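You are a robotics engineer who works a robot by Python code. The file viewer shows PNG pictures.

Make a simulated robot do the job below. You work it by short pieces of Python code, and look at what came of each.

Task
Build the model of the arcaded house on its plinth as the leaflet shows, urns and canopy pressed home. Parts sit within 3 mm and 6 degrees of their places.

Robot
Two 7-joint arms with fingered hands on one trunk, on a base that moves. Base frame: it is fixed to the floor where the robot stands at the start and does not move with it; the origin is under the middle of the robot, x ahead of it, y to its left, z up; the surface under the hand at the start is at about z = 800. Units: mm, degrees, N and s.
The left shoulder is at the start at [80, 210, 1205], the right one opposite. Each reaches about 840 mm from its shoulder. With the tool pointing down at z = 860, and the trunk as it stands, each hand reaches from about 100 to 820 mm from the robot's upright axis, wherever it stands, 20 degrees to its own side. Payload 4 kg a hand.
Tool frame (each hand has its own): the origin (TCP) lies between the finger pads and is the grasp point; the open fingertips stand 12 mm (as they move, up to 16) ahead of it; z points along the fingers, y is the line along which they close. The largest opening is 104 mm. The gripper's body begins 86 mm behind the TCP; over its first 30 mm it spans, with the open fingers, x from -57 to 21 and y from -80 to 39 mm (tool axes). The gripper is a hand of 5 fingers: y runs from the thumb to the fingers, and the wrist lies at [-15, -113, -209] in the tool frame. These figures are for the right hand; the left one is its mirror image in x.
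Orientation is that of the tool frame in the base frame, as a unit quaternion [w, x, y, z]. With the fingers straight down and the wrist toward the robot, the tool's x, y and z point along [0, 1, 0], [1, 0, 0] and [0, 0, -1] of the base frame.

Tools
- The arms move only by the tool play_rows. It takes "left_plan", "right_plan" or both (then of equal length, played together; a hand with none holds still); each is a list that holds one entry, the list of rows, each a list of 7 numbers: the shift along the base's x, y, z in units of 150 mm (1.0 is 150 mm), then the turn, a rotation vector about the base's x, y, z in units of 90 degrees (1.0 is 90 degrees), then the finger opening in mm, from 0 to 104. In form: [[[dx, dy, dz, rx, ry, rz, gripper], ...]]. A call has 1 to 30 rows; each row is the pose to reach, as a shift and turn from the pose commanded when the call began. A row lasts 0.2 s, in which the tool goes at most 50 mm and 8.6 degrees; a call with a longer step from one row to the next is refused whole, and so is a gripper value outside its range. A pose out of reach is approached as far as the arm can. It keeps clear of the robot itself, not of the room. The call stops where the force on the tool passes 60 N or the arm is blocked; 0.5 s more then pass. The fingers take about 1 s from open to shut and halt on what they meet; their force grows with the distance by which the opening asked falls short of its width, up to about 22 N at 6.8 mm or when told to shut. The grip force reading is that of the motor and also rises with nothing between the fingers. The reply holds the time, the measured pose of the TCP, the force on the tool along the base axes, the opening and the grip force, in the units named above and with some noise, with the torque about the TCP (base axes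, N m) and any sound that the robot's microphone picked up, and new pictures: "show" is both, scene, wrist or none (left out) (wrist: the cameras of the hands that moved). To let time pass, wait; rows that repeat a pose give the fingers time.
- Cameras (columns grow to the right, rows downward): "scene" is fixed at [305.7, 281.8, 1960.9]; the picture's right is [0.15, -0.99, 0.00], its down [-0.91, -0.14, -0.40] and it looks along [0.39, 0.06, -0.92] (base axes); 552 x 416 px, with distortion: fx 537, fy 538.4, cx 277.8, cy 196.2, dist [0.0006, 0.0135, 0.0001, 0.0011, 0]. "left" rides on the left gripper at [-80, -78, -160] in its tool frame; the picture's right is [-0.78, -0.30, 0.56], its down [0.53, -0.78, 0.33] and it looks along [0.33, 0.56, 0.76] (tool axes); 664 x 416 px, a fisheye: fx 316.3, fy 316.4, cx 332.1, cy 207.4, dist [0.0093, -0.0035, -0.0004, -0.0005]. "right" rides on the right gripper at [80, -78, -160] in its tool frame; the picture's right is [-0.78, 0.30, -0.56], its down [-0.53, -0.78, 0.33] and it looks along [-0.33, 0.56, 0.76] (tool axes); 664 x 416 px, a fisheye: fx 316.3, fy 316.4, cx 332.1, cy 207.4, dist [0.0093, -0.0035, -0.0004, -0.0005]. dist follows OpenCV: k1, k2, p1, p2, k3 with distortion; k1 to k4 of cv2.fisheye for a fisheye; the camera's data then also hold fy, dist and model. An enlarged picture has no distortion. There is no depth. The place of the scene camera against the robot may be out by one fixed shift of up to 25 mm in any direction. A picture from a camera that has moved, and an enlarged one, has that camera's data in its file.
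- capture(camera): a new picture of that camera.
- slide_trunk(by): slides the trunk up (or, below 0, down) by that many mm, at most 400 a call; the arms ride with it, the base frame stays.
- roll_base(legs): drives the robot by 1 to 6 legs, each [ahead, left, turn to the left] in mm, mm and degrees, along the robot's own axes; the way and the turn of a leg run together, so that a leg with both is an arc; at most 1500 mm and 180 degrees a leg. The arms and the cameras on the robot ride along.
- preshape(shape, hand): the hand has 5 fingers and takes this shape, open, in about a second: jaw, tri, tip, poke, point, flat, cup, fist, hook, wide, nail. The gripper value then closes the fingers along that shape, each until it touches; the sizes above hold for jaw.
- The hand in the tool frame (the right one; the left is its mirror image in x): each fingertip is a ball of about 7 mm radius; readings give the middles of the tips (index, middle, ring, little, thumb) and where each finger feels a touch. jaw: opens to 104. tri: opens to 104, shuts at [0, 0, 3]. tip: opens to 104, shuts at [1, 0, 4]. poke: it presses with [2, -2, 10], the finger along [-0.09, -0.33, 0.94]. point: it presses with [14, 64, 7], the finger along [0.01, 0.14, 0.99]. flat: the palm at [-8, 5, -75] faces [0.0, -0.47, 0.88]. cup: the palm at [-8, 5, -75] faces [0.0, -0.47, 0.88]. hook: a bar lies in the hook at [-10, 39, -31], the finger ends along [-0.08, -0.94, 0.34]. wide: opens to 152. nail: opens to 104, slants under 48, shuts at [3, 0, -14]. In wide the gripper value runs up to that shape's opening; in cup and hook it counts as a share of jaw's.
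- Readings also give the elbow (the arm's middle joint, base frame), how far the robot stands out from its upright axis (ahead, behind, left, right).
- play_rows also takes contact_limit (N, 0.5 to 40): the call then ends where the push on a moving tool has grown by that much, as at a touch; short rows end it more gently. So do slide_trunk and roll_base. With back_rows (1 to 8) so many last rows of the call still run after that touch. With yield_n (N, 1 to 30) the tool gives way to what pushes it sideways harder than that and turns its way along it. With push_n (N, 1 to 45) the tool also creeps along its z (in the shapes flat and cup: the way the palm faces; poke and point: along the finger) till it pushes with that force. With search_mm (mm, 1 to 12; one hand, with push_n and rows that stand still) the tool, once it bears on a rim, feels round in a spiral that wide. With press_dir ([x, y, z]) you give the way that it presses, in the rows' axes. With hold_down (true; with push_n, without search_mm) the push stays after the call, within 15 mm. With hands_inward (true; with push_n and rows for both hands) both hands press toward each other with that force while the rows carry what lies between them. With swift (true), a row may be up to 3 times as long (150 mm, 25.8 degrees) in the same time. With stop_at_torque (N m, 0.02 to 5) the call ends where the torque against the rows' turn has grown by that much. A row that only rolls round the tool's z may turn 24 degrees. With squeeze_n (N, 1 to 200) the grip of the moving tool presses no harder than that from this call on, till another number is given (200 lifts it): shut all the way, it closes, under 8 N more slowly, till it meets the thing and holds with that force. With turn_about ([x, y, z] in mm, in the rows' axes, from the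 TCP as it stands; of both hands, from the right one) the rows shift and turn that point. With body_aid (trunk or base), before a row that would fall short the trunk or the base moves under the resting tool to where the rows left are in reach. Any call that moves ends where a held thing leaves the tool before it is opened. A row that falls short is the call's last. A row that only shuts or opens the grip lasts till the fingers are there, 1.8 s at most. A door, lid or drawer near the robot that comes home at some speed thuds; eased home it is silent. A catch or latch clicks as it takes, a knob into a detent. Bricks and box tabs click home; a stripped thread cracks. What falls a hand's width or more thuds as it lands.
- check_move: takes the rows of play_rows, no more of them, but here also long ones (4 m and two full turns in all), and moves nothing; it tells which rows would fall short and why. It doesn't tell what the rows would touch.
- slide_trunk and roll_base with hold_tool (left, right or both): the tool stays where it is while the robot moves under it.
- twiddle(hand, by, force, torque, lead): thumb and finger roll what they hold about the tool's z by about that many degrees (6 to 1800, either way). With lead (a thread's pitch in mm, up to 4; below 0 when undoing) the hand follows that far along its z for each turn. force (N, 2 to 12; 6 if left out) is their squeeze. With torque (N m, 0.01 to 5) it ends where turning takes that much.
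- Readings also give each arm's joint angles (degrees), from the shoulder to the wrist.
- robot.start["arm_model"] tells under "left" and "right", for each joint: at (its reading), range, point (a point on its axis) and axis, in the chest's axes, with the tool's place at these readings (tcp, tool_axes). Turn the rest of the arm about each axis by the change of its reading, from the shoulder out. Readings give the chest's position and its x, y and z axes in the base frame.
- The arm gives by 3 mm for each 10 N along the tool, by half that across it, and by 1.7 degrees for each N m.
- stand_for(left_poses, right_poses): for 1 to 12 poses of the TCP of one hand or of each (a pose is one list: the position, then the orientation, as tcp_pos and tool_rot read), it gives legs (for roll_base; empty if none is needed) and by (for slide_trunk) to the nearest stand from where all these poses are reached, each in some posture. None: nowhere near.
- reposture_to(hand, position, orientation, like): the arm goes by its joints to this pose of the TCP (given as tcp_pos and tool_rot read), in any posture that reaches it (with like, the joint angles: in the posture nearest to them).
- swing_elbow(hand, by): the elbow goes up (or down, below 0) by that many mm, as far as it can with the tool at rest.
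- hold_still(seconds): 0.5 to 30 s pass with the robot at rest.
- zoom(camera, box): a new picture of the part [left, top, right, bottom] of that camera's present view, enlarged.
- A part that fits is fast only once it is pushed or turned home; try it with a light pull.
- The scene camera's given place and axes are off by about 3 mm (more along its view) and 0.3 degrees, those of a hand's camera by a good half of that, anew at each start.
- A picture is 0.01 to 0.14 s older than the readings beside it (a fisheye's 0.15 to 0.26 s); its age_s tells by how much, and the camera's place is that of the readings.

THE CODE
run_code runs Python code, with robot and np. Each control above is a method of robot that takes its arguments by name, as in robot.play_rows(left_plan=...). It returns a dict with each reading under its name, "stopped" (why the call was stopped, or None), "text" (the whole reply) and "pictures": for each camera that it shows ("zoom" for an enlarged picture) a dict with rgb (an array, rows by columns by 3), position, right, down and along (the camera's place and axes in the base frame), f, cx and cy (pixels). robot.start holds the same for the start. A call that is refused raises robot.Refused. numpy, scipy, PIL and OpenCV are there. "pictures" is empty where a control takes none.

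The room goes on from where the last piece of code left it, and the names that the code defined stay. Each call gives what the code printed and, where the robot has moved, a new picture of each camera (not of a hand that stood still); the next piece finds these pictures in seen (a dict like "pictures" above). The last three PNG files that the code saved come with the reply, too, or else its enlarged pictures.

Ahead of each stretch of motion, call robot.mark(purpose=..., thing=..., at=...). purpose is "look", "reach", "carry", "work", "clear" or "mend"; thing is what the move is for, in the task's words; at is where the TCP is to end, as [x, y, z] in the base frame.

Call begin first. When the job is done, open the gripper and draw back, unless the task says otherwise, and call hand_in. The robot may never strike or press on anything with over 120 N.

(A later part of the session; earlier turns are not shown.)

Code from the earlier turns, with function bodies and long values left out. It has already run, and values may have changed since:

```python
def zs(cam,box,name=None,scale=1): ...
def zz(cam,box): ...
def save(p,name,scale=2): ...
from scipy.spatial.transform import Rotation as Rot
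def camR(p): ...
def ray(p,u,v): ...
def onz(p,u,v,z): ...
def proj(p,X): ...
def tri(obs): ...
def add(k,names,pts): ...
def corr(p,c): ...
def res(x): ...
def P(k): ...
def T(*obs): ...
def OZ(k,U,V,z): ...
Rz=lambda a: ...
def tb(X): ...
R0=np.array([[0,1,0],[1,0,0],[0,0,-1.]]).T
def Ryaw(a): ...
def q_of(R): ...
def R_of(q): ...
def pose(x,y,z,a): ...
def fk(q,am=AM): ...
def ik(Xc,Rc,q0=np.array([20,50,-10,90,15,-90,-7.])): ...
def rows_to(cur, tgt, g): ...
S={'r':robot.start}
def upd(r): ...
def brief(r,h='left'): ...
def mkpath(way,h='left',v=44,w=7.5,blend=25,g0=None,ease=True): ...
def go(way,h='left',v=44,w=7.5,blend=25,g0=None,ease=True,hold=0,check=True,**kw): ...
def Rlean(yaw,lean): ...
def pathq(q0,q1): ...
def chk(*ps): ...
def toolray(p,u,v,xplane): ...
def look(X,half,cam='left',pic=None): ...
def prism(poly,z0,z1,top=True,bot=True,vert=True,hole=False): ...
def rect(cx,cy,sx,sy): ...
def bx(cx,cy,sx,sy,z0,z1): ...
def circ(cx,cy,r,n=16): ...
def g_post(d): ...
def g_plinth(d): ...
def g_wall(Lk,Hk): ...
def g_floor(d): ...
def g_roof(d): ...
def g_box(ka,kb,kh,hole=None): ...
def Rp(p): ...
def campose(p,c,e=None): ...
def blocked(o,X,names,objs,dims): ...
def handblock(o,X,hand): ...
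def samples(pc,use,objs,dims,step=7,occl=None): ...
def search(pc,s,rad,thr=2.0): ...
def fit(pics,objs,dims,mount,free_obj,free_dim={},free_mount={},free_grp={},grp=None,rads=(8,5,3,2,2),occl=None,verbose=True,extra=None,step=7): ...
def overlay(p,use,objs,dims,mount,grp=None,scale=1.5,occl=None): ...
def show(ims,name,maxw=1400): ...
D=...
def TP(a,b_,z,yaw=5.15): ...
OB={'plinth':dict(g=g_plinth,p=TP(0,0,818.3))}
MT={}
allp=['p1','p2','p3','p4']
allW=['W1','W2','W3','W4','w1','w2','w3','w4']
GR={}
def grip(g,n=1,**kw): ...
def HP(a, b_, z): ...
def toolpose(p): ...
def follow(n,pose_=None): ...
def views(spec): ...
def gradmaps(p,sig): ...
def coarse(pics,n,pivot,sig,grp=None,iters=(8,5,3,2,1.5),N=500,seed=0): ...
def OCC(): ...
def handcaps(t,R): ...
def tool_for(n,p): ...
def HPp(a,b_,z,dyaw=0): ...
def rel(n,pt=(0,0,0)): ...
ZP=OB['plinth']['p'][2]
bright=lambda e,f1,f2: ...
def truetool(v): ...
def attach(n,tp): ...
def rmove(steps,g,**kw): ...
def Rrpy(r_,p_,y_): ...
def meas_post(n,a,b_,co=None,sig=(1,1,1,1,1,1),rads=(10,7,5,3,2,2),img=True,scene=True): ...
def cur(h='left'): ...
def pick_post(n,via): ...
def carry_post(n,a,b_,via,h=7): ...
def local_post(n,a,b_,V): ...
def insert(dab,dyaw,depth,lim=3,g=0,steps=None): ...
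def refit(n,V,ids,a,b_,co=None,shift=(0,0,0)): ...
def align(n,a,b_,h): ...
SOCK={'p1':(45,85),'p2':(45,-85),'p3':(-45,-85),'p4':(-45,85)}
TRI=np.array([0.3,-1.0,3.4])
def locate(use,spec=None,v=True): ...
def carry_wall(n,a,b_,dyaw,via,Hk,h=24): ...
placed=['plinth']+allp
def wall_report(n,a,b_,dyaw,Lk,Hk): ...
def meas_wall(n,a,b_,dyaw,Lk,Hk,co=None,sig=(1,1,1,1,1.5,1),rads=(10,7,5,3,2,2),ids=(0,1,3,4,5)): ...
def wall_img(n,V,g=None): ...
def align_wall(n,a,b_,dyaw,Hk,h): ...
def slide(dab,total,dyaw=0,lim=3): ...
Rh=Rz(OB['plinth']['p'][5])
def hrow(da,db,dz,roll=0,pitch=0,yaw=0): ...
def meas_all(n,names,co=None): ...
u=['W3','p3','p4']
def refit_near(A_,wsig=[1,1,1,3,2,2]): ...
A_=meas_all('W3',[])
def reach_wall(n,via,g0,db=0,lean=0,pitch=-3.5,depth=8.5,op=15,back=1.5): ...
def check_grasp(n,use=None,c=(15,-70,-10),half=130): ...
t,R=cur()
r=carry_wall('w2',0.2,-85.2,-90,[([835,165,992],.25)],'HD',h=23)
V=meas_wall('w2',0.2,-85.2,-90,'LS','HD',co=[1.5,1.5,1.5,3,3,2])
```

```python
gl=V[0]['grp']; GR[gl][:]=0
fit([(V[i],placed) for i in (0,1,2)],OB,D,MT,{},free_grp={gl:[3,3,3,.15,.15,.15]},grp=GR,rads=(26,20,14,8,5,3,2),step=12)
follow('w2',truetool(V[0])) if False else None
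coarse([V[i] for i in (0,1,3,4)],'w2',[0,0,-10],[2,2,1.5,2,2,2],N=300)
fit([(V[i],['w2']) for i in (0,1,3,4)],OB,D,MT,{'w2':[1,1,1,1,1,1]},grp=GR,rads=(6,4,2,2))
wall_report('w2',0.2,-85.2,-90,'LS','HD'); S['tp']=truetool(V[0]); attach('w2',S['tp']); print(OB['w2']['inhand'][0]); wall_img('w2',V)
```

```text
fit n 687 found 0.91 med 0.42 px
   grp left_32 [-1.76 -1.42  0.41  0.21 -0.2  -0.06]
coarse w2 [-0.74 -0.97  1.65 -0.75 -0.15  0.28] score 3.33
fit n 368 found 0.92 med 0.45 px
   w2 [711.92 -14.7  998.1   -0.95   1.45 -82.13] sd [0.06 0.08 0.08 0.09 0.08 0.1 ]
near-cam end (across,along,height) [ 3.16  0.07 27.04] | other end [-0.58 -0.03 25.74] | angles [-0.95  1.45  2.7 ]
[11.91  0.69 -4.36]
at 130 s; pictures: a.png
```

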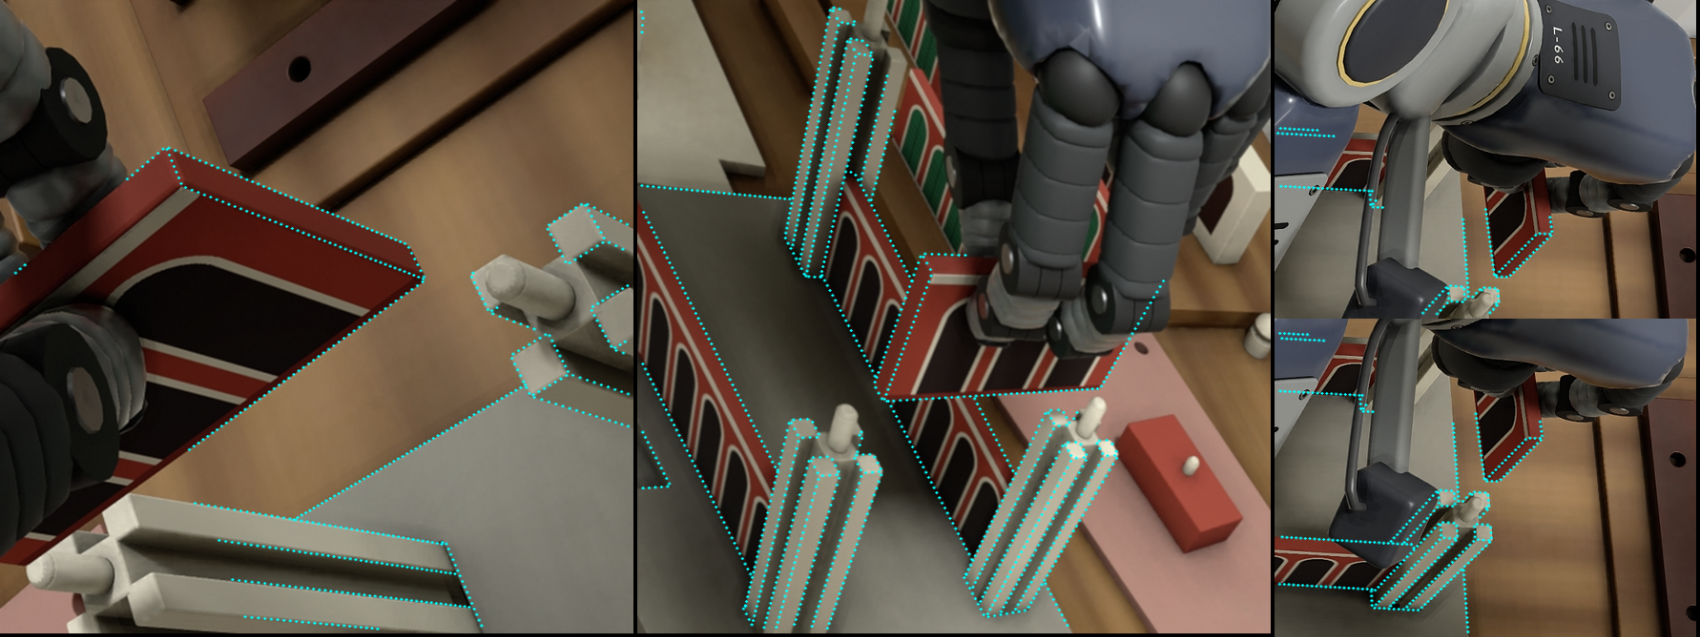

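```python
save(zz('left',[370,0,620,230]),'a.png',1.4)
save(zz('left',[200,0,420,200]),'b.png',1.4)
save(zz('left',[180,290,420,416]),'c.png',1.4)
```

```text
at 130 s; pictures: a.png, b.png, c.png
```

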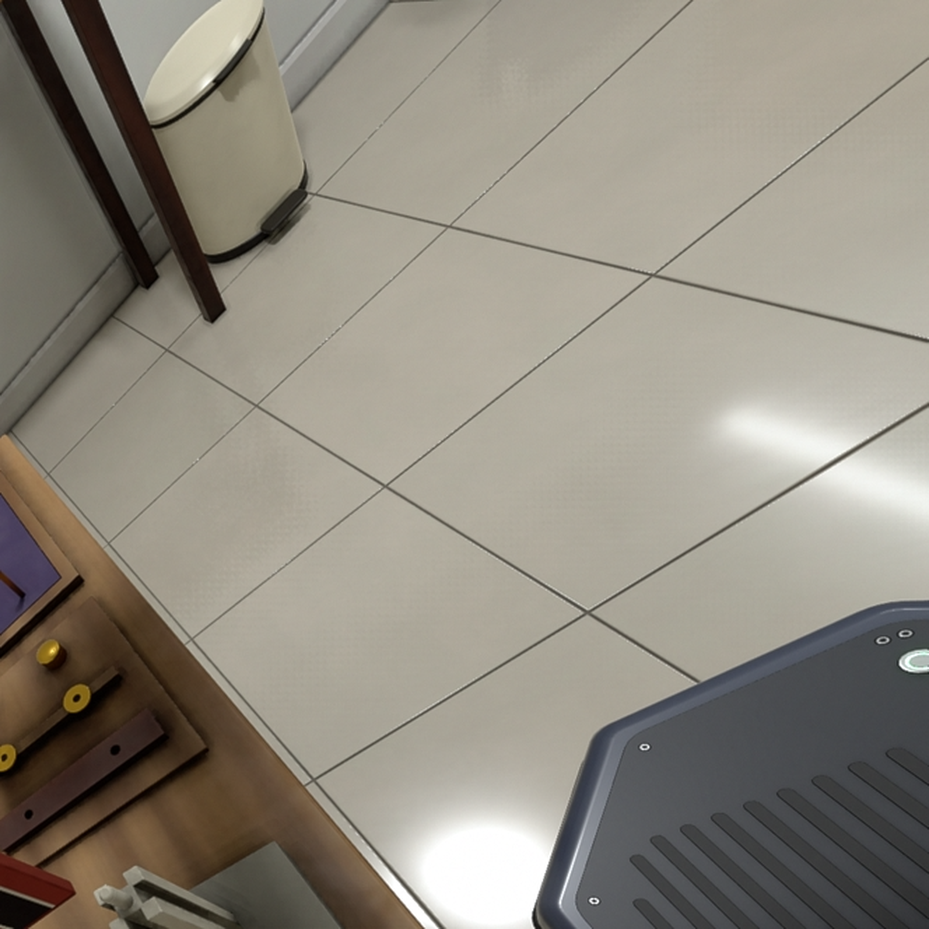

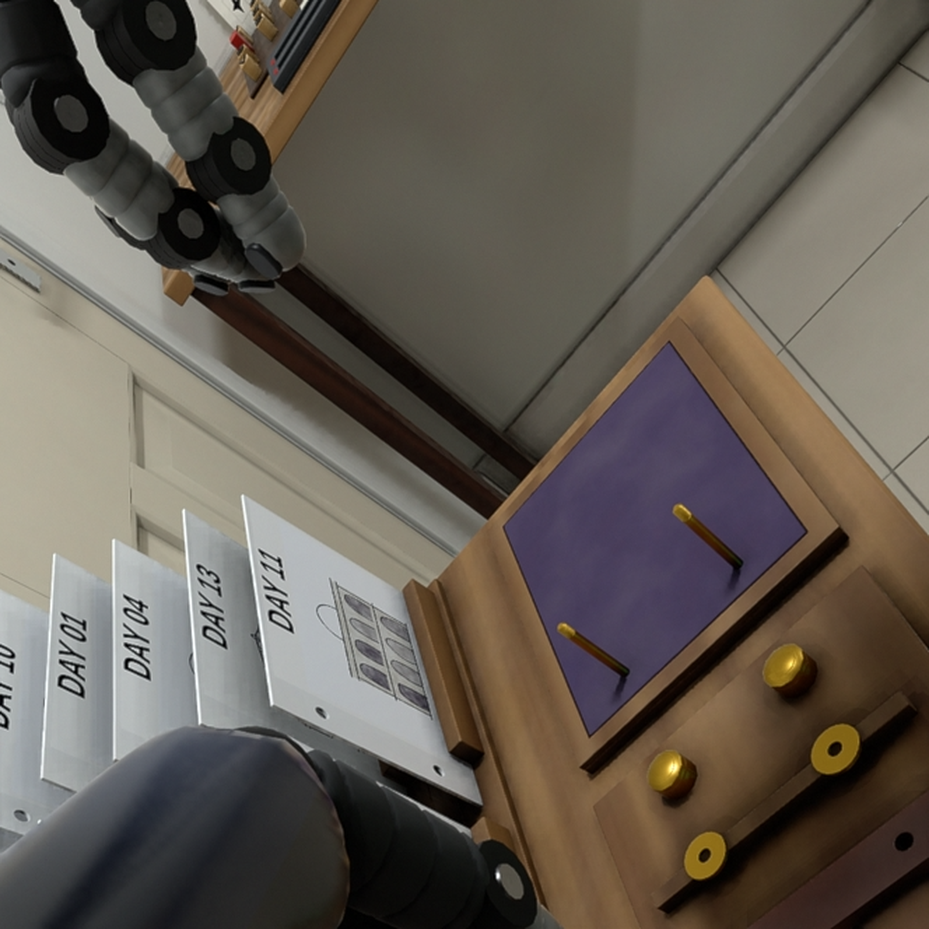

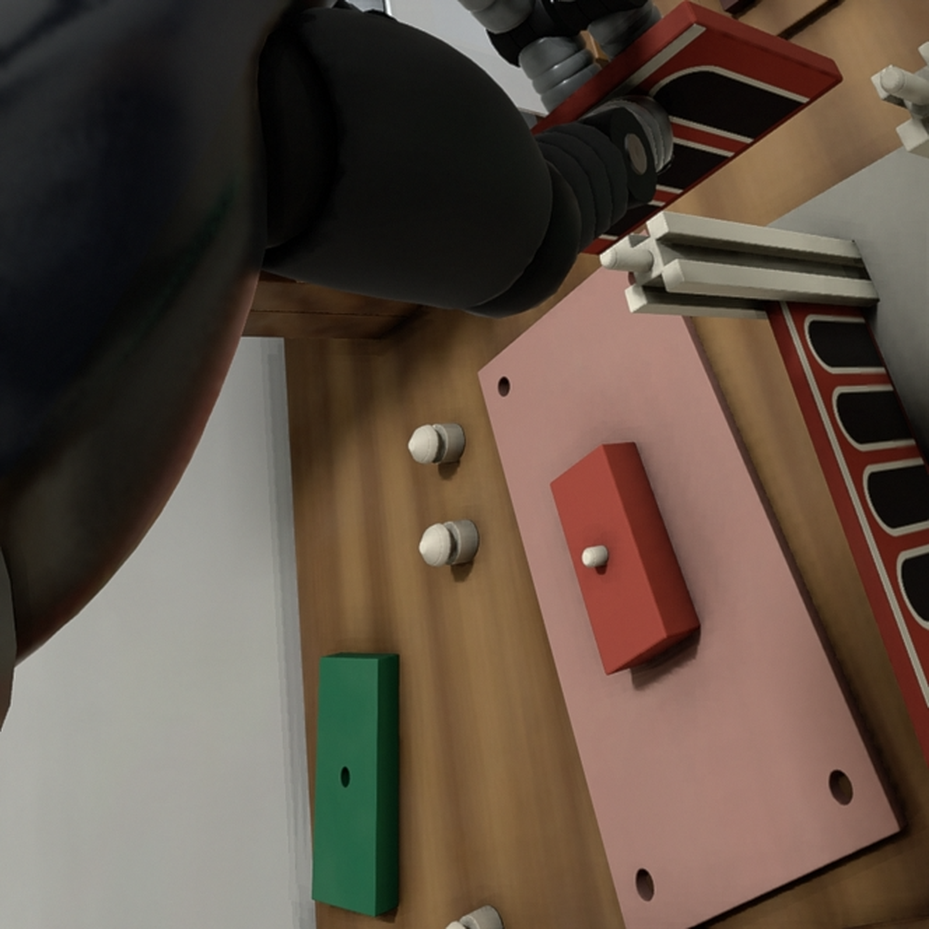

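```python
LAST={}
def localise(Vl,Vr,use):
    for cam,Vs in(('left',Vl),('right',Vr)):
        if not Vs: continue
        g=Vs[0]['grp']; l=LAST.get(cam); R=camR(Vs[0])
        GR[g]=l[0].copy()*.8 if (l is not None and np.linalg.norm(l[1]-Vs[0]['position'])<70 and Rot.from_matrix(l[2]@R.T).magnitude()<.4) else np.zeros(6)
        fit([(v,use) for v in Vs],OB,D,MT,{},free_grp={g:[1.5,1.5,1.5,.12,.12,.12]},grp=GR,rads=(20,12,6,3,2) if cam=='left' else (8,4,2),verbose=False,step=12)
        LAST[cam]=(GR[g].copy(),np.array(Vs[0]['position']),R)
    if Vl: S['tp']=truetool(Vl[0]); S['tpt']=S['r']['time']
LAST['left']=(GR[gl].copy(),np.array(V[0]['position']),camR(V[0]))
def meas_wall(n,a,b_,dyaw,Lk,Hk,co=None,sig=(1,1,1,1,1.5,1),rads=(10,7,5,3,2,2),ids=(0,1,3,4,5),posts=()):
    follow(n); p=OB[n]['p']; R=Rp(p); L=D[Lk]; H=D[Hk]; pt=lambda y,z: p[:3]+R@[0,y,z]
    V,tp=views([('left',pt(-L/2+14,-H*.7),58),('left',pt(L/8,-H/2),90),('left',HP(0,0,819),170),('right',pt(0,-H*.8),62),('scene',pt(L/2-15,-H),32),('scene',pt(-L/2+15,-H),32),('right',HP(0,0,850),85)])
    localise(V[:3],[V[3],V[6]],placed)
    follow(n,S['tp'])
    if co is not None: coarse([V[i] for i in ids],n,[0,0,-10],co,N=300)
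    fit([(V[i],[n]) for i in ids],OB,D,MT,{n:sig},grp=GR,rads=rads)
    wall_report(n,a,b_,dyaw,Lk,Hk); attach(n,S['tp']); print('inhand',OB[n]['inhand'][0],'grp',GR[V[0]['grp']])
    wall_img(n,V); return V
align_wall('w2',0.2,-85.2,-90,'HD',3)
V=meas_wall('w2',0.2,-85.2,-90,'LS','HD',rads=(6,4,3,2,2))
```

```text
t 131.6 stop None | rpy [  8.96  -4.91 -87.51] | tcp_pos=[698.5, -9.2, 967.0] contact_force=[-0.5, 0.8, 0.3] moment=[0.0, -0.03, 0.0] finger_gap=7.7 finger_force=21.9 joint angles=[-18.9, 33.6, -1.1, 100.2, 36.4, -103.7, -51.7]
   >> left_touch: [[-8.7, 5.3, 1.9], [8.5, 5.1, 1.7], -, -, [-1.2, -1.5, 2.0]]
fit n 380 found 0.91 med 0.51 px
   w2 [709.94 -11.9  973.45  -0.18   0.31 -84.34] sd [0.06 0.08 0.08 0.11 0.08 0.11]
near-cam end (across,along,height) [-0.39 -0.98  1.83] | other end [-1.07 -0.98  1.59] | angles [-0.18  0.31  0.49]
inhand [11.95  0.84 -4.17] grp [-0.26 -1.83  0.44  0.2  -0.1  -0.07]
at 132 s; pictures: scene, left, a.png
```

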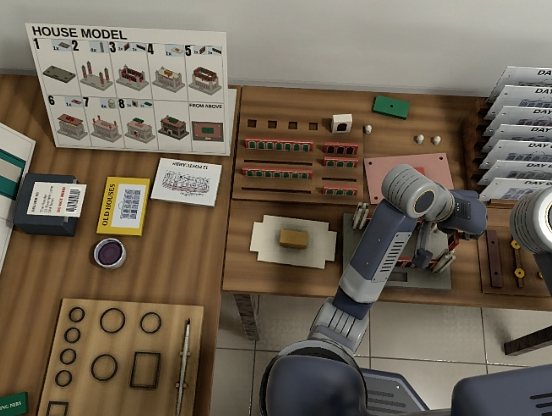

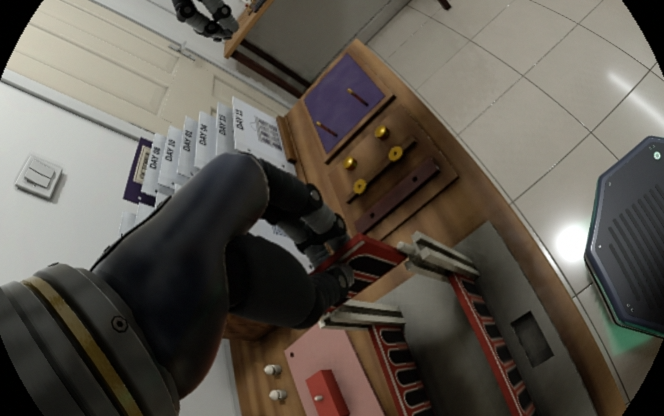

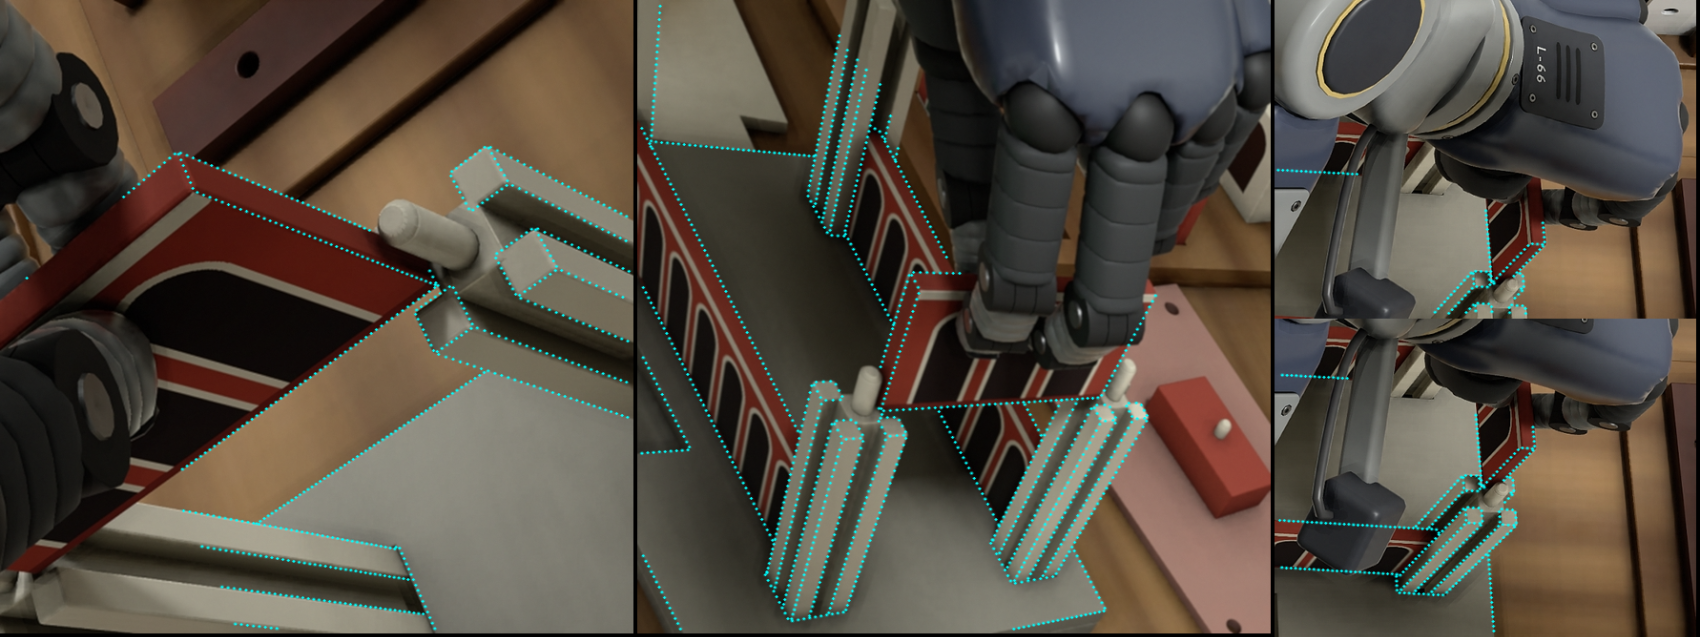

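```python
def enter(n,a,b_,dyaw,Hk,to=-5,lim=2.5):
    t0,R0_=cur(); h0=rel(n,[0,0,-D[Hk]])[0][2]-102.5
    t,R=tool_for(n,HPp(a,b_,ZP+102.5+h0+D[Hk],dyaw)); d=t-t0; rv=Rot.from_matrix(R@R0_.T).as_rotvec(degrees=True); print('corr',d,rv)
    zs_=[0,.2]+list(np.linspace(0,h0-to,5)[1:])+[h0-to]*2
    return rmove([list(d-[0,0,z])+list(rv) for z in zs_],0,contact_limit=lim)
enter('w2',0.2,-85.2,-90,'HD')
V=meas_wall('w2',0.2,-85.2,-90,'LS','HD',rads=(6,4,3,2,2))
```

```text
corr [ 0.88 -0.32 -0.04] [-0.29 -0.2  -0.49]
t 133.4 stop None | rpy [  9.56  -5.33 -88.14] | tcp_pos=[699.9, -10.6, 960.8] contact_force=[-0.3, -0.5, -0.9] moment=[-0.02, 0.02, 0.01] finger_gap=9.1 finger_force=22.1 joint angles=[-18.7, 32.6, -1.1, 99.9, 36.7, -102.4, -53.2]
   >> left_touch: [[-8.9, 6.2, 1.4], [9.7, 4.1, 1.8], -, -, [-1.1, -1.1, 1.3]]
fit n 369 found 0.80 med 0.39 px
   w2 [711.2  -10.82 968.04   1.19  -0.66 -81.7 ] sd [0.06 0.08 0.08 0.1  0.08 0.11]
near-cam end (across,along,height) [ 1.25  1.66 -4.51] | other end [-3.07  1.53 -2.87] | angles [ 1.19 -0.66  3.12]
inhand [11.76 -0.06 -4.86] grp [-0.34  0.19  0.6   0.63 -0.17 -0.15]
at 133 s; pictures: scene, left, a.png
```

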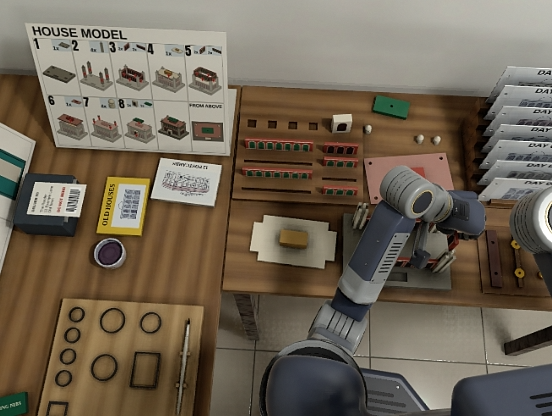

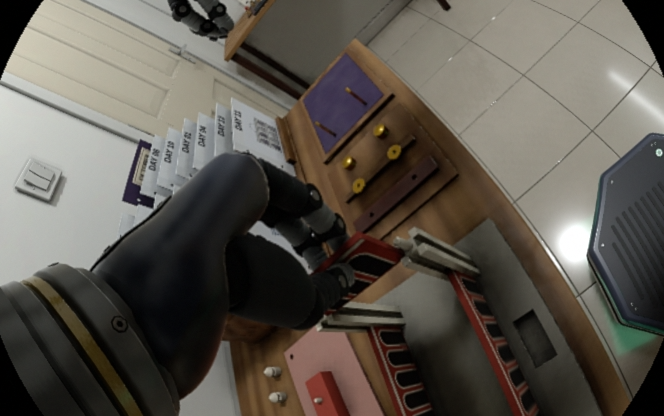

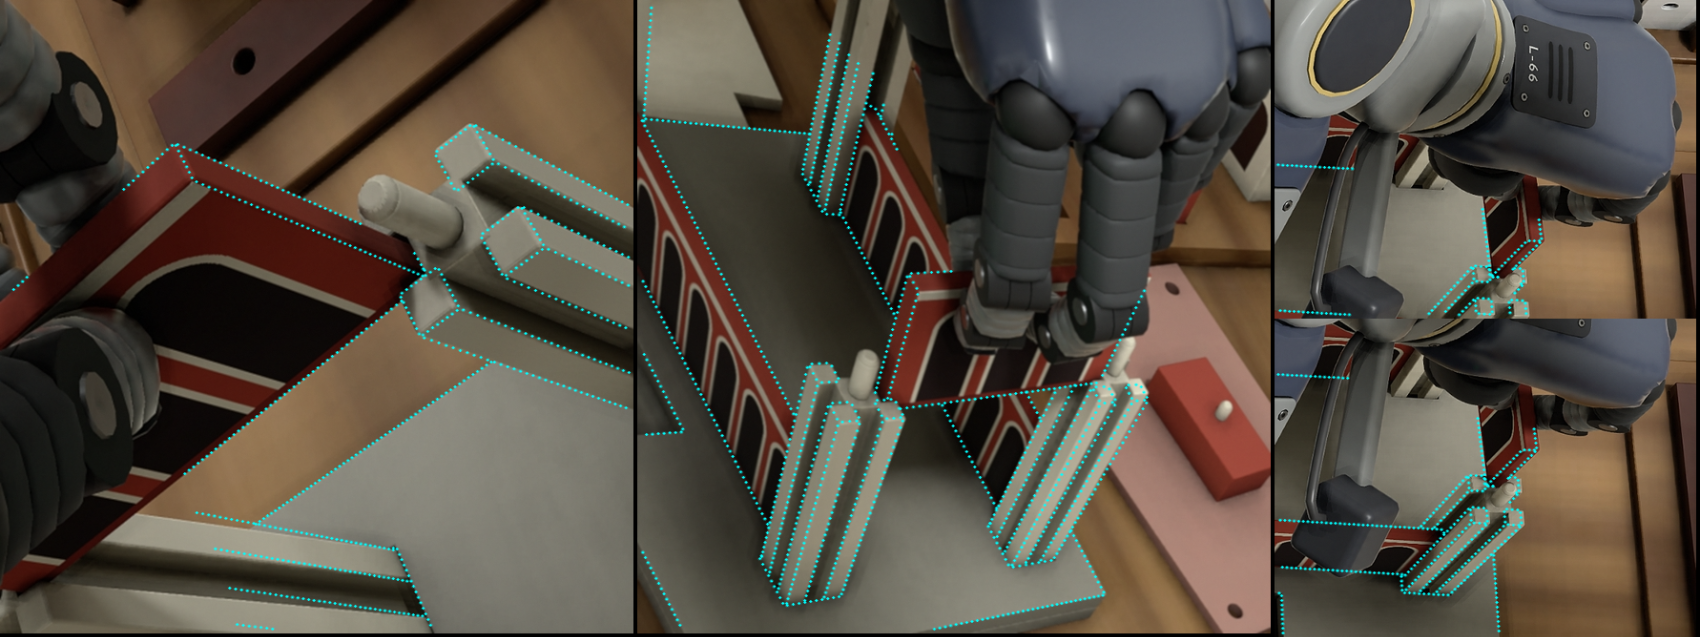

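```python
def meas_wall(n,a,b_,dyaw,Lk,Hk,co=None,sig=(1,1,1,1,1.5,1.5),rads=(10,7,5,3,2,2),ids=(0,1,3,4,5),posts=(),V=None):
    follow(n); p=OB[n]['p']; R=Rp(p); L=D[Lk]; H=D[Hk]; pt=lambda y,z: p[:3]+R@[0,y,z]
    if V is None: V,tp=views([('left',pt(-L/2+14,-H*.7),58),('left',pt(L/8,-H/2),90),('left',HP(0,0,819),170),('right',pt(0,-H*.8),62),('scene',pt(L/2-15,-H),32),('scene',pt(-L/2+15,-H),32),('right',HP(0,0,850),85)])
    localise(V[:3],[V[3],V[6]],[x for x in placed if x not in posts])
    follow(n,S['tp'])
    if co is not None: coarse([V[i] for i in ids],n,[0,0,-10],co,N=300)
    fit([(V[i],[n]) for i in ids],OB,D,MT,{n:sig},grp=GR,rads=rads)
    for pn in posts:
        OB[pn]['p'][:]=HPp(*SOCK[pn],ZP-10+D['pL']); q=HP(*SOCK[pn],ZP-10)
        coarse([V[i] for i in (0,1,2,3,4,5)],pn,[0,0,-D['pL']+5],[.15,.15,.2,1,1,.8],N=200,iters=(5,3,2))
        ex_=lambda: (OB[pn]['p'][:3]+Rp(OB[pn]['p'])@[0,0,-D['pL']]-q)/.3
        fit([(V[i],[pn]) for i in range(7)],OB,D,MT,{pn:[2,2,2,1,1,1]},grp=GR,rads=(5,3,2),verbose=False,extra=ex_,step=10); print('  ',pn,*rel(pn))
    wall_report(n,a,b_,dyaw,Lk,Hk); attach(n,S['tp']); print('inhand',OB[n]['inhand'][0],'grp',GR[V[0]['grp']])
    wall_img(n,V); return V
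LAST['left']=(np.array([-.8,-1.6,.4,.2,-.15,-.06])/.8,)+LAST['left'][1:]
V=meas_wall('w2',0.2,-85.2,-90,'LS','HD',co=[1,1,1,1,1,1.5],rads=(6,4,3,2,2),posts=('p2','p3'),V=V)
```

```text
coarse w2 [-0.41  0.41  0.64 -0.11 -0.63  0.3 ] score 3.27
fit n 372 found 0.89 med 0.41 px
   w2 [710.73 -11.56 968.49   1.51  -0.46 -81.4 ] sd [0.06 0.08 0.08 0.11 0.08 0.11]
coarse p2 [-0.01 -0.    0.08 -0.78  0.33  0.26] score 3.59
   p2 [ 45.69 -83.22 102.55] [-1.09  0.41  0.06]
coarse p3 [0.01 0.   0.01 0.82 0.07 0.35] score 3.29
   p3 [-44.99 -86.52 102.65] [0.69 0.01 0.23]
near-cam end (across,along,height) [ 1.96  1.41 -4.26] | other end [-2.77  1.24 -2.19] | angles [ 1.51 -0.46  3.43]
inhand [11.63 -0.3  -5.25] grp [-0.65 -1.81  1.19  0.31 -0.08 -0.03]
at 133 s; pictures: a.png
```

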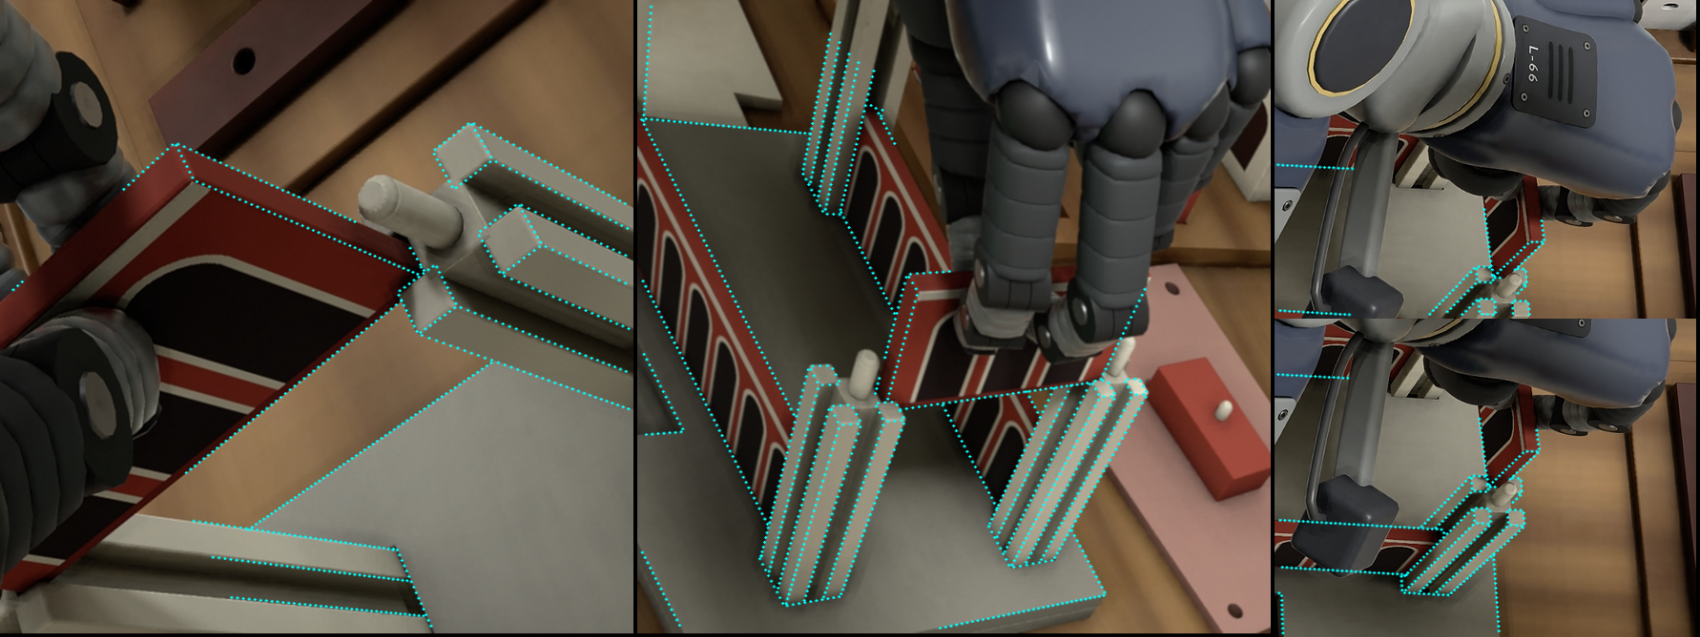

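```python
def slide2(n,a,b_,dyaw,Hk,to,lim=3,fine=False):
    t0,R0_=cur(); h0=rel(n,[0,0,-D[Hk]])[0][2]
    t,R=tool_for(n,HPp(a,b_,ZP+h0+D[Hk],dyaw)); d=t-t0; rv=Rot.from_matrix(R@R0_.T).as_rotvec(degrees=True); print('corr',d,rv)
    tot=h0-to; zs_=[1,3,6.5]+list(np.arange(11,tot-5,5.0))+[tot-3,tot]+([tot+2,tot+4] if fine else [tot]*2)
    fr=lambda k: min(1,(k+1)/3)
    z0=t0[2]; r=rmove([list(d*fr(k)-[0,0,z])+list(rv*fr(k)) for k,z in enumerate(zs_)],0,contact_limit=lim); print('went down',z0-r['left_tcp_pos'][2]); return r
slide2('w2',0.2,-85.2,-90,'HD',11)
V=meas_wall('w2',0.2,-85.2,-90,'LS','HD',co=[1,1,1,2,1,1.5],rads=(6,4,3,2,2),posts=('p2','p3'))
show([V[1]['rgb'],V[3]['rgb']],'b.png')
```

```text
corr [-0.18 -0.05  0.3 ] [ 0.28  1.55 -3.44]
t 138.0 stop None | rpy [  7.87  -4.84 -91.48] | tcp_pos=[700.0, -11.3, 872.2] contact_force=[0.1, 0.1, 0.1] moment=[-0.01, -0.03, 0.01] finger_gap=8.2 finger_force=22.3 joint angles=[-17.5, 24.1, -1.9, 91.8, 37.8, -92.3, -64.8]
   >> left_touch: [[-7.9, 5.8, 3.2], [9.8, 3.7, 2.2], -, -, [1.2, -0.6, 0.8]]
went down 89.27121526632857
coarse w2 [ 0.76  0.16 -0.29 -0.06 -0.45  1.05] score 4.36
fit n 96 found 0.96 med 0.20 px
   w2 [710.75 -12.94 879.51   0.37   0.09 -84.11] sd [0.99 0.2  0.13 0.4  0.18 0.22]
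coarse p2 [ 0.01 -0.01  0.02  0.03  0.21  0.33] score 3.55
   p2 [ 45.33 -84.94 102.41] [-0.06  0.14  0.26]
coarse p3 [-0.03 -0.02 -0.01  0.64  0.14  0.15] score 3.67
   p3 [-44.91 -86.15 102.64] [0.47 0.05 0.3 ]
near-cam end (across,along,height) [  1.06   0.21 -92.48] | other end [  0.07   0.21 -91.97] | angles [0.37 0.09 0.72]
inhand [12.26 -0.48 -4.91] grp [-0.94 -1.39  0.63  0.12 -0.02 -0.14]
at 138 s; pictures: scene, left, a.png, b.png
```

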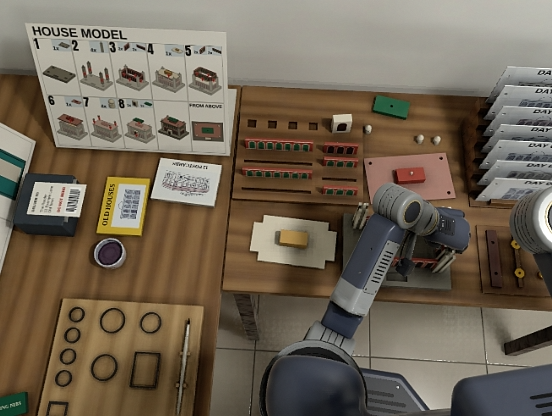

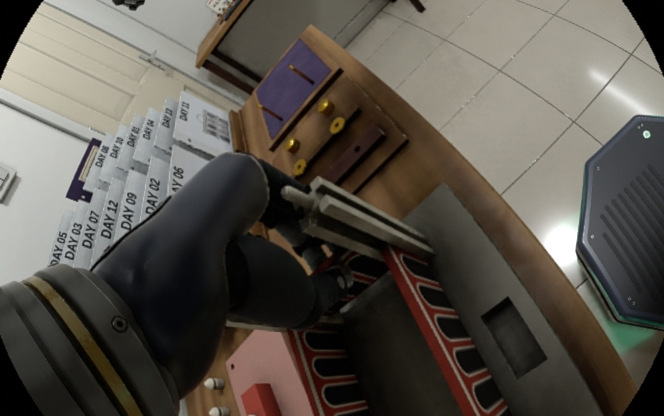

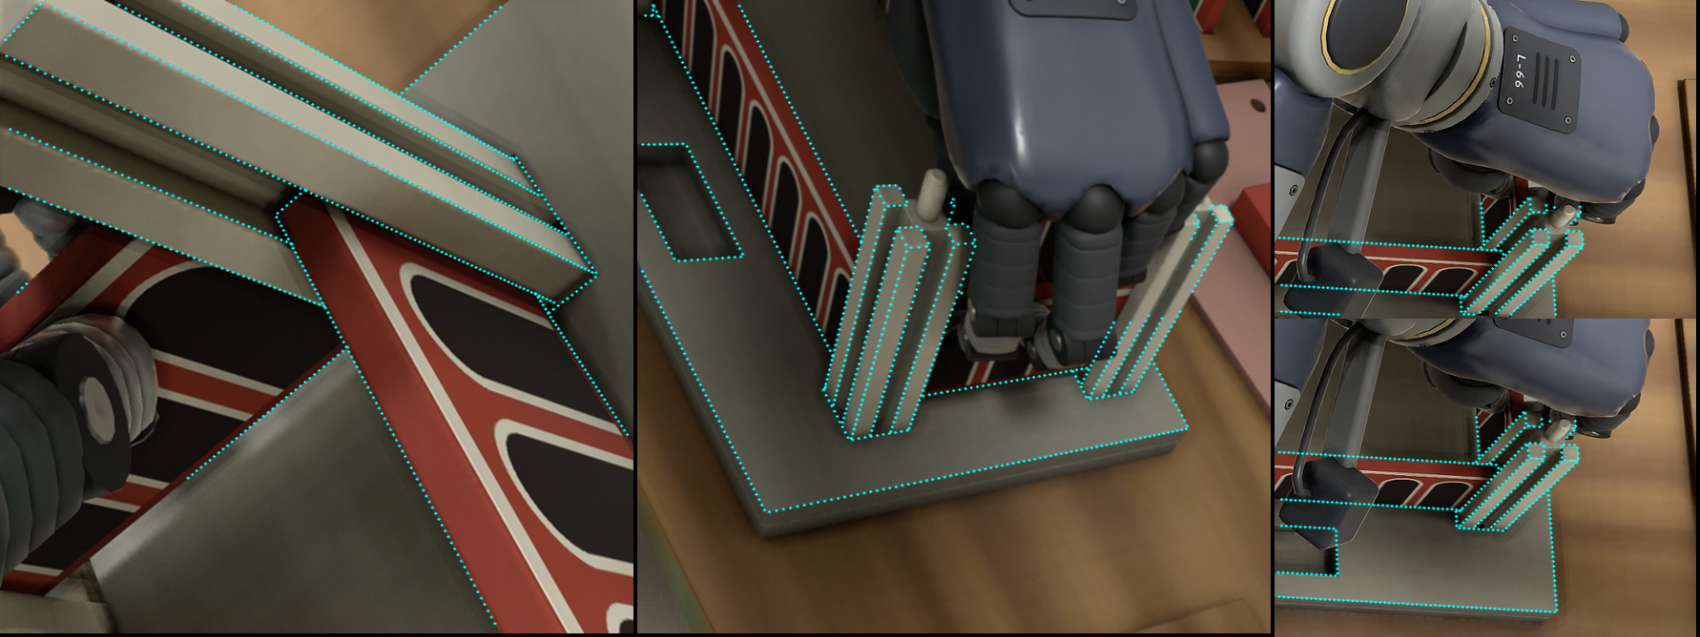

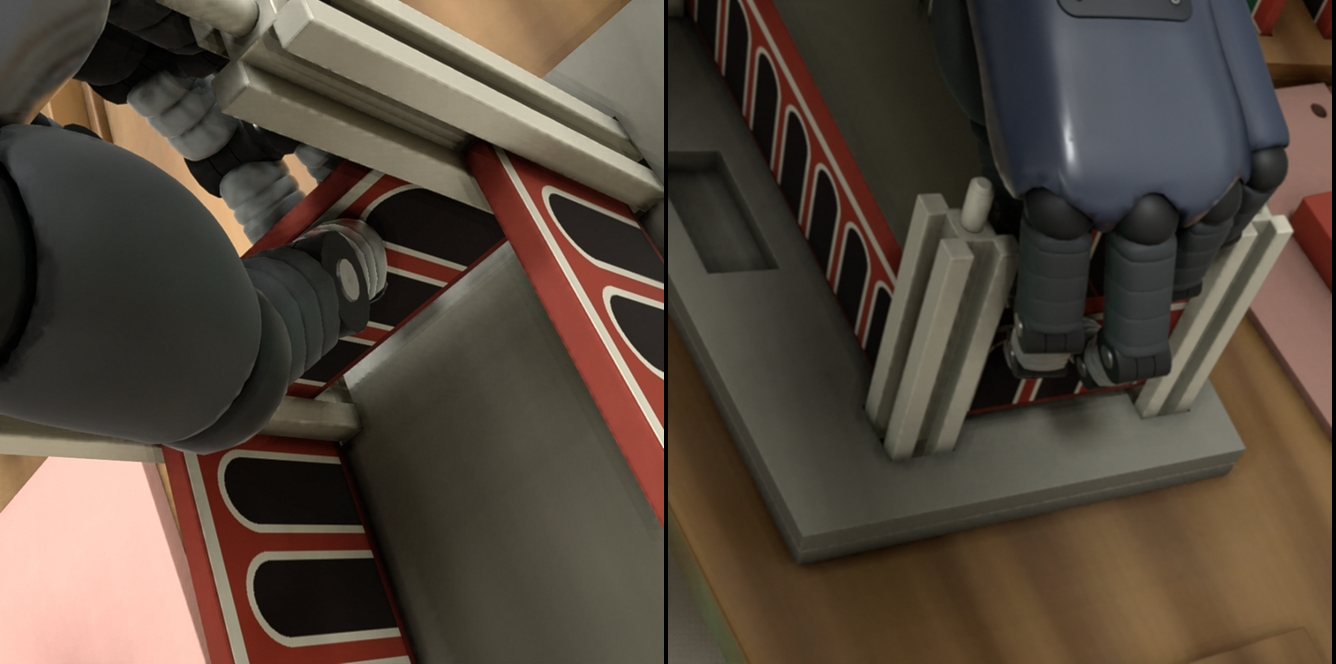

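```python
r=rmove([hrow(0,.4,-z) for z in (2,4.5,7,9,11,13)],0,contact_limit=3)
robot.mark(purpose='clear',thing='right short dark wall',at=[700,-11,960])
r=grip(15)
OB['w2']['p'][:]=HPp(0.2,-85.2,ZP+D['HD'],-90); placed.append('w2')
for pn in allp: OB[pn]['p'][:]=HPp(*SOCK[pn],ZP-10+D['pL'])
W=views([('right',HP(0,-85,860),50),('left',HP(0,-85,850),120)])[0]
show([overlay(W[0],placed,OB,D,MT,GR,scale=1),W[1]['rgb']],'a.png')
```

```text
t 139.9 stop stopped in row 6 (left hand): the force on the tool changed by as much as was asked; the commanded pose now lies on the row's line, as far along as the tool got | rpy [  7.86  -4.85 -91.37] | tcp_pos=[698.8, -10.5, 862.2] contact_force=[0.9, 0.6, 0.8] moment=[0.02, 0.02, 0.01] finger_gap=7.8 finger_force=22.2 joint angles=[-17.3, 23.2, -1.9, 91.0, 37.8, -91.0, -66.0]
   >> left_touch: [[-7.5, 4.6, 2.2], [10.4, 4.1, 1.9], -, -, [1.0, -0.3, 0.8]]
t 141.0 stop None | rpy [  7.87  -4.84 -91.48] | tcp_pos=[698.6, -10.7, 861.9] contact_force=[0.1, -0.1, -0.8] moment=[0.03, -0.01, -0.01] finger_gap=14.6 finger_force=0.0 joint angles=[-17.3, 23.2, -2.0, 91.0, 37.8, -91.0, -66.0]
   tips [-7.9, 12.9, 3.4] [-0.3, -13.4, 1.8]
at 141 s; pictures: scene, left, a.png
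```

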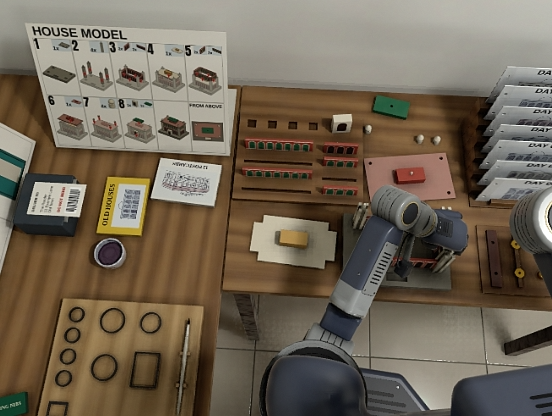

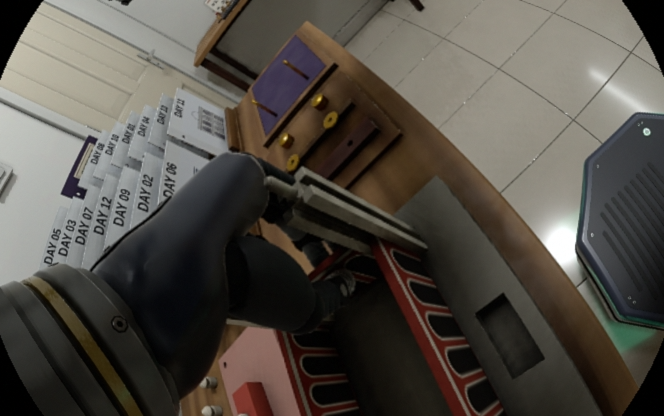

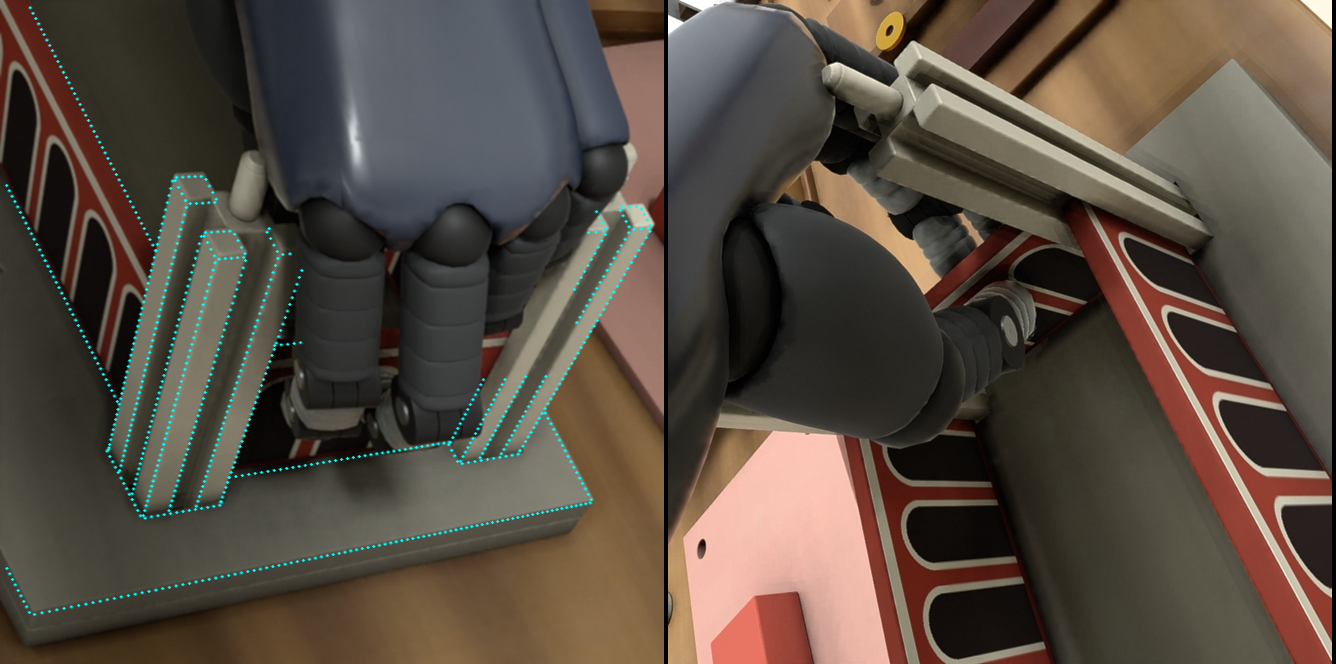

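```python
t,R=cur()
r=reach_wall('w4',[(t+Rh@[1,0,40],R,15),(t+Rh@[1,0,104],R,15),([860,170,968],None,15)],15,db=-9.5,lean=8,depth=9,back=1)
X=check_grasp('w4',c=(10,-40,-20))
```

```text
t 145.9 stop None | rpy [ 7.96 -3.61  5.19] | tcp_pos=[917.9, 207.3, 850.2] contact_force=[-0.1, -1.2, -0.8] moment=[0.0, 0.0, 0.01] finger_gap=16.5 finger_force=0.0 joint angles=[-9.4, 38.1, 3.6, 66.9, -17.1, -66.1, 9.9]
pinch rel. to wall top centre [-1.12 -9.4  -8.21] grp [1.26 0.37 1.11 0.01 0.04 0.07]
at 146 s; pictures: scene, left, a.png
```

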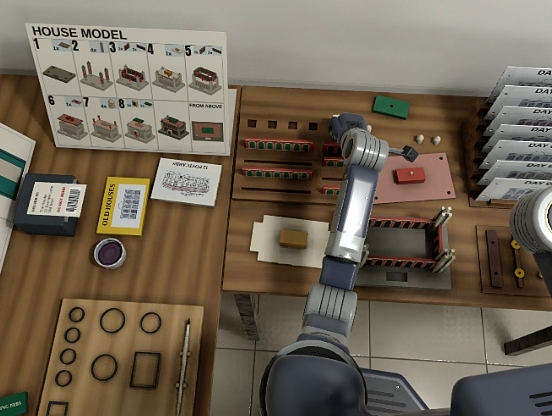

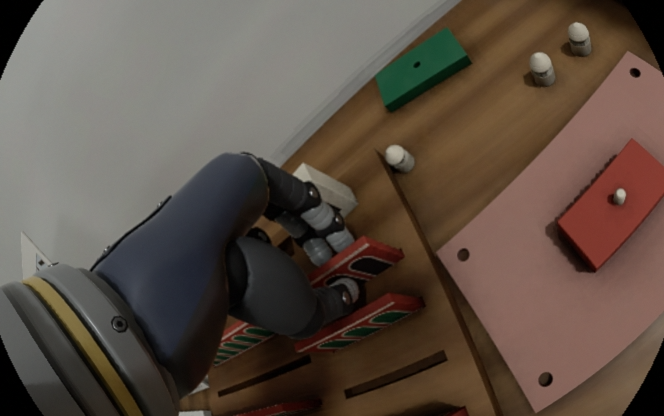

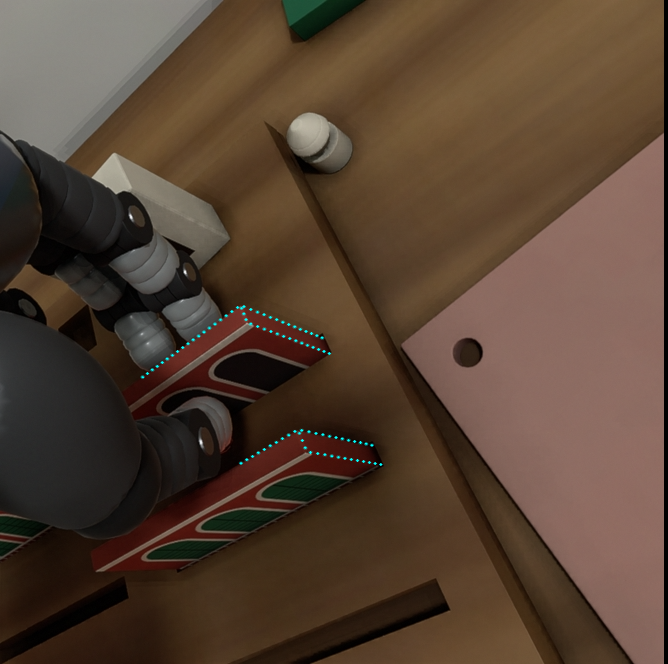

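```python
def close_with(d,sq,g1=11):
    v=list(np.array(hrow(*d)[:3])/150)
    r=upd(robot.play_rows(left_plan=[[v+[0,0,0,g1],v+[0,0,0,0],v+[0,0,0,0],v+[0,0,0,0]]],squeeze_n=sq)); brief(r); return r
close_with((1,0,-.5),15)
r=carry_wall('w4',0.2,85.3,-90,[([880,200,992],.2)],'HD',h=22)
V=meas_wall('w4',0.2,85.3,-90,'LS','HD',co=[1.5,1.5,1.5,3,3,2.5])
```

```text
t 147.7 stop None | rpy [ 7.87 -3.69  5.19] | tcp_pos=[918.8, 206.8, 850.4] contact_force=[0.5, -0.3, 1.4] moment=[0.0, -0.02, 0.01] finger_gap=0.6 finger_force=14.9 joint angles=[-9.3, 38.3, 3.6, 66.4, -17.1, -65.8, 9.9]
   >> left_touch: [[-8.0, 1.9, 4.1], [9.7, 1.6, 3.4], -, -, [-0.3, -4.6, 3.3]]
t 151.7 stop None | rpy [  8.    -3.46 -84.95] | tcp_pos=[682.4, 157.7, 988.5] contact_force=[0.0, 0.5, 0.0] moment=[-0.04, 0.01, 0.01] finger_gap=0.0 finger_force=15.1 joint angles=[23.0, 34.6, -19.2, 108.6, 60.0, -115.4, -53.4]
   >> left_touch: [[-7.3, 2.4, 4.8], [8.9, 2.5, 2.5], -, -, [-0.2, -4.6, 2.2]]
coarse w4 [-0.46  1.42  0.24 -1.91 -1.51 -0.94] score 2.94
fit n 409 found 0.78 med 0.40 px
   w4 [693.79 158.18 993.92   1.34  -1.91 -87.01] sd [0.05 0.08 0.07 0.08 0.08 0.12]
near-cam end (across,along,height) [-0.59 -0.44 21.3 ] | other end [ 2.36 -0.51 23.14] | angles [ 1.34 -1.91 -2.19]
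inhand [10.85 -1.37 -4.14] grp [-0.17 -0.19  0.9   0.33 -0.03  0.18]
at 152 s; pictures: scene, left, a.png
```

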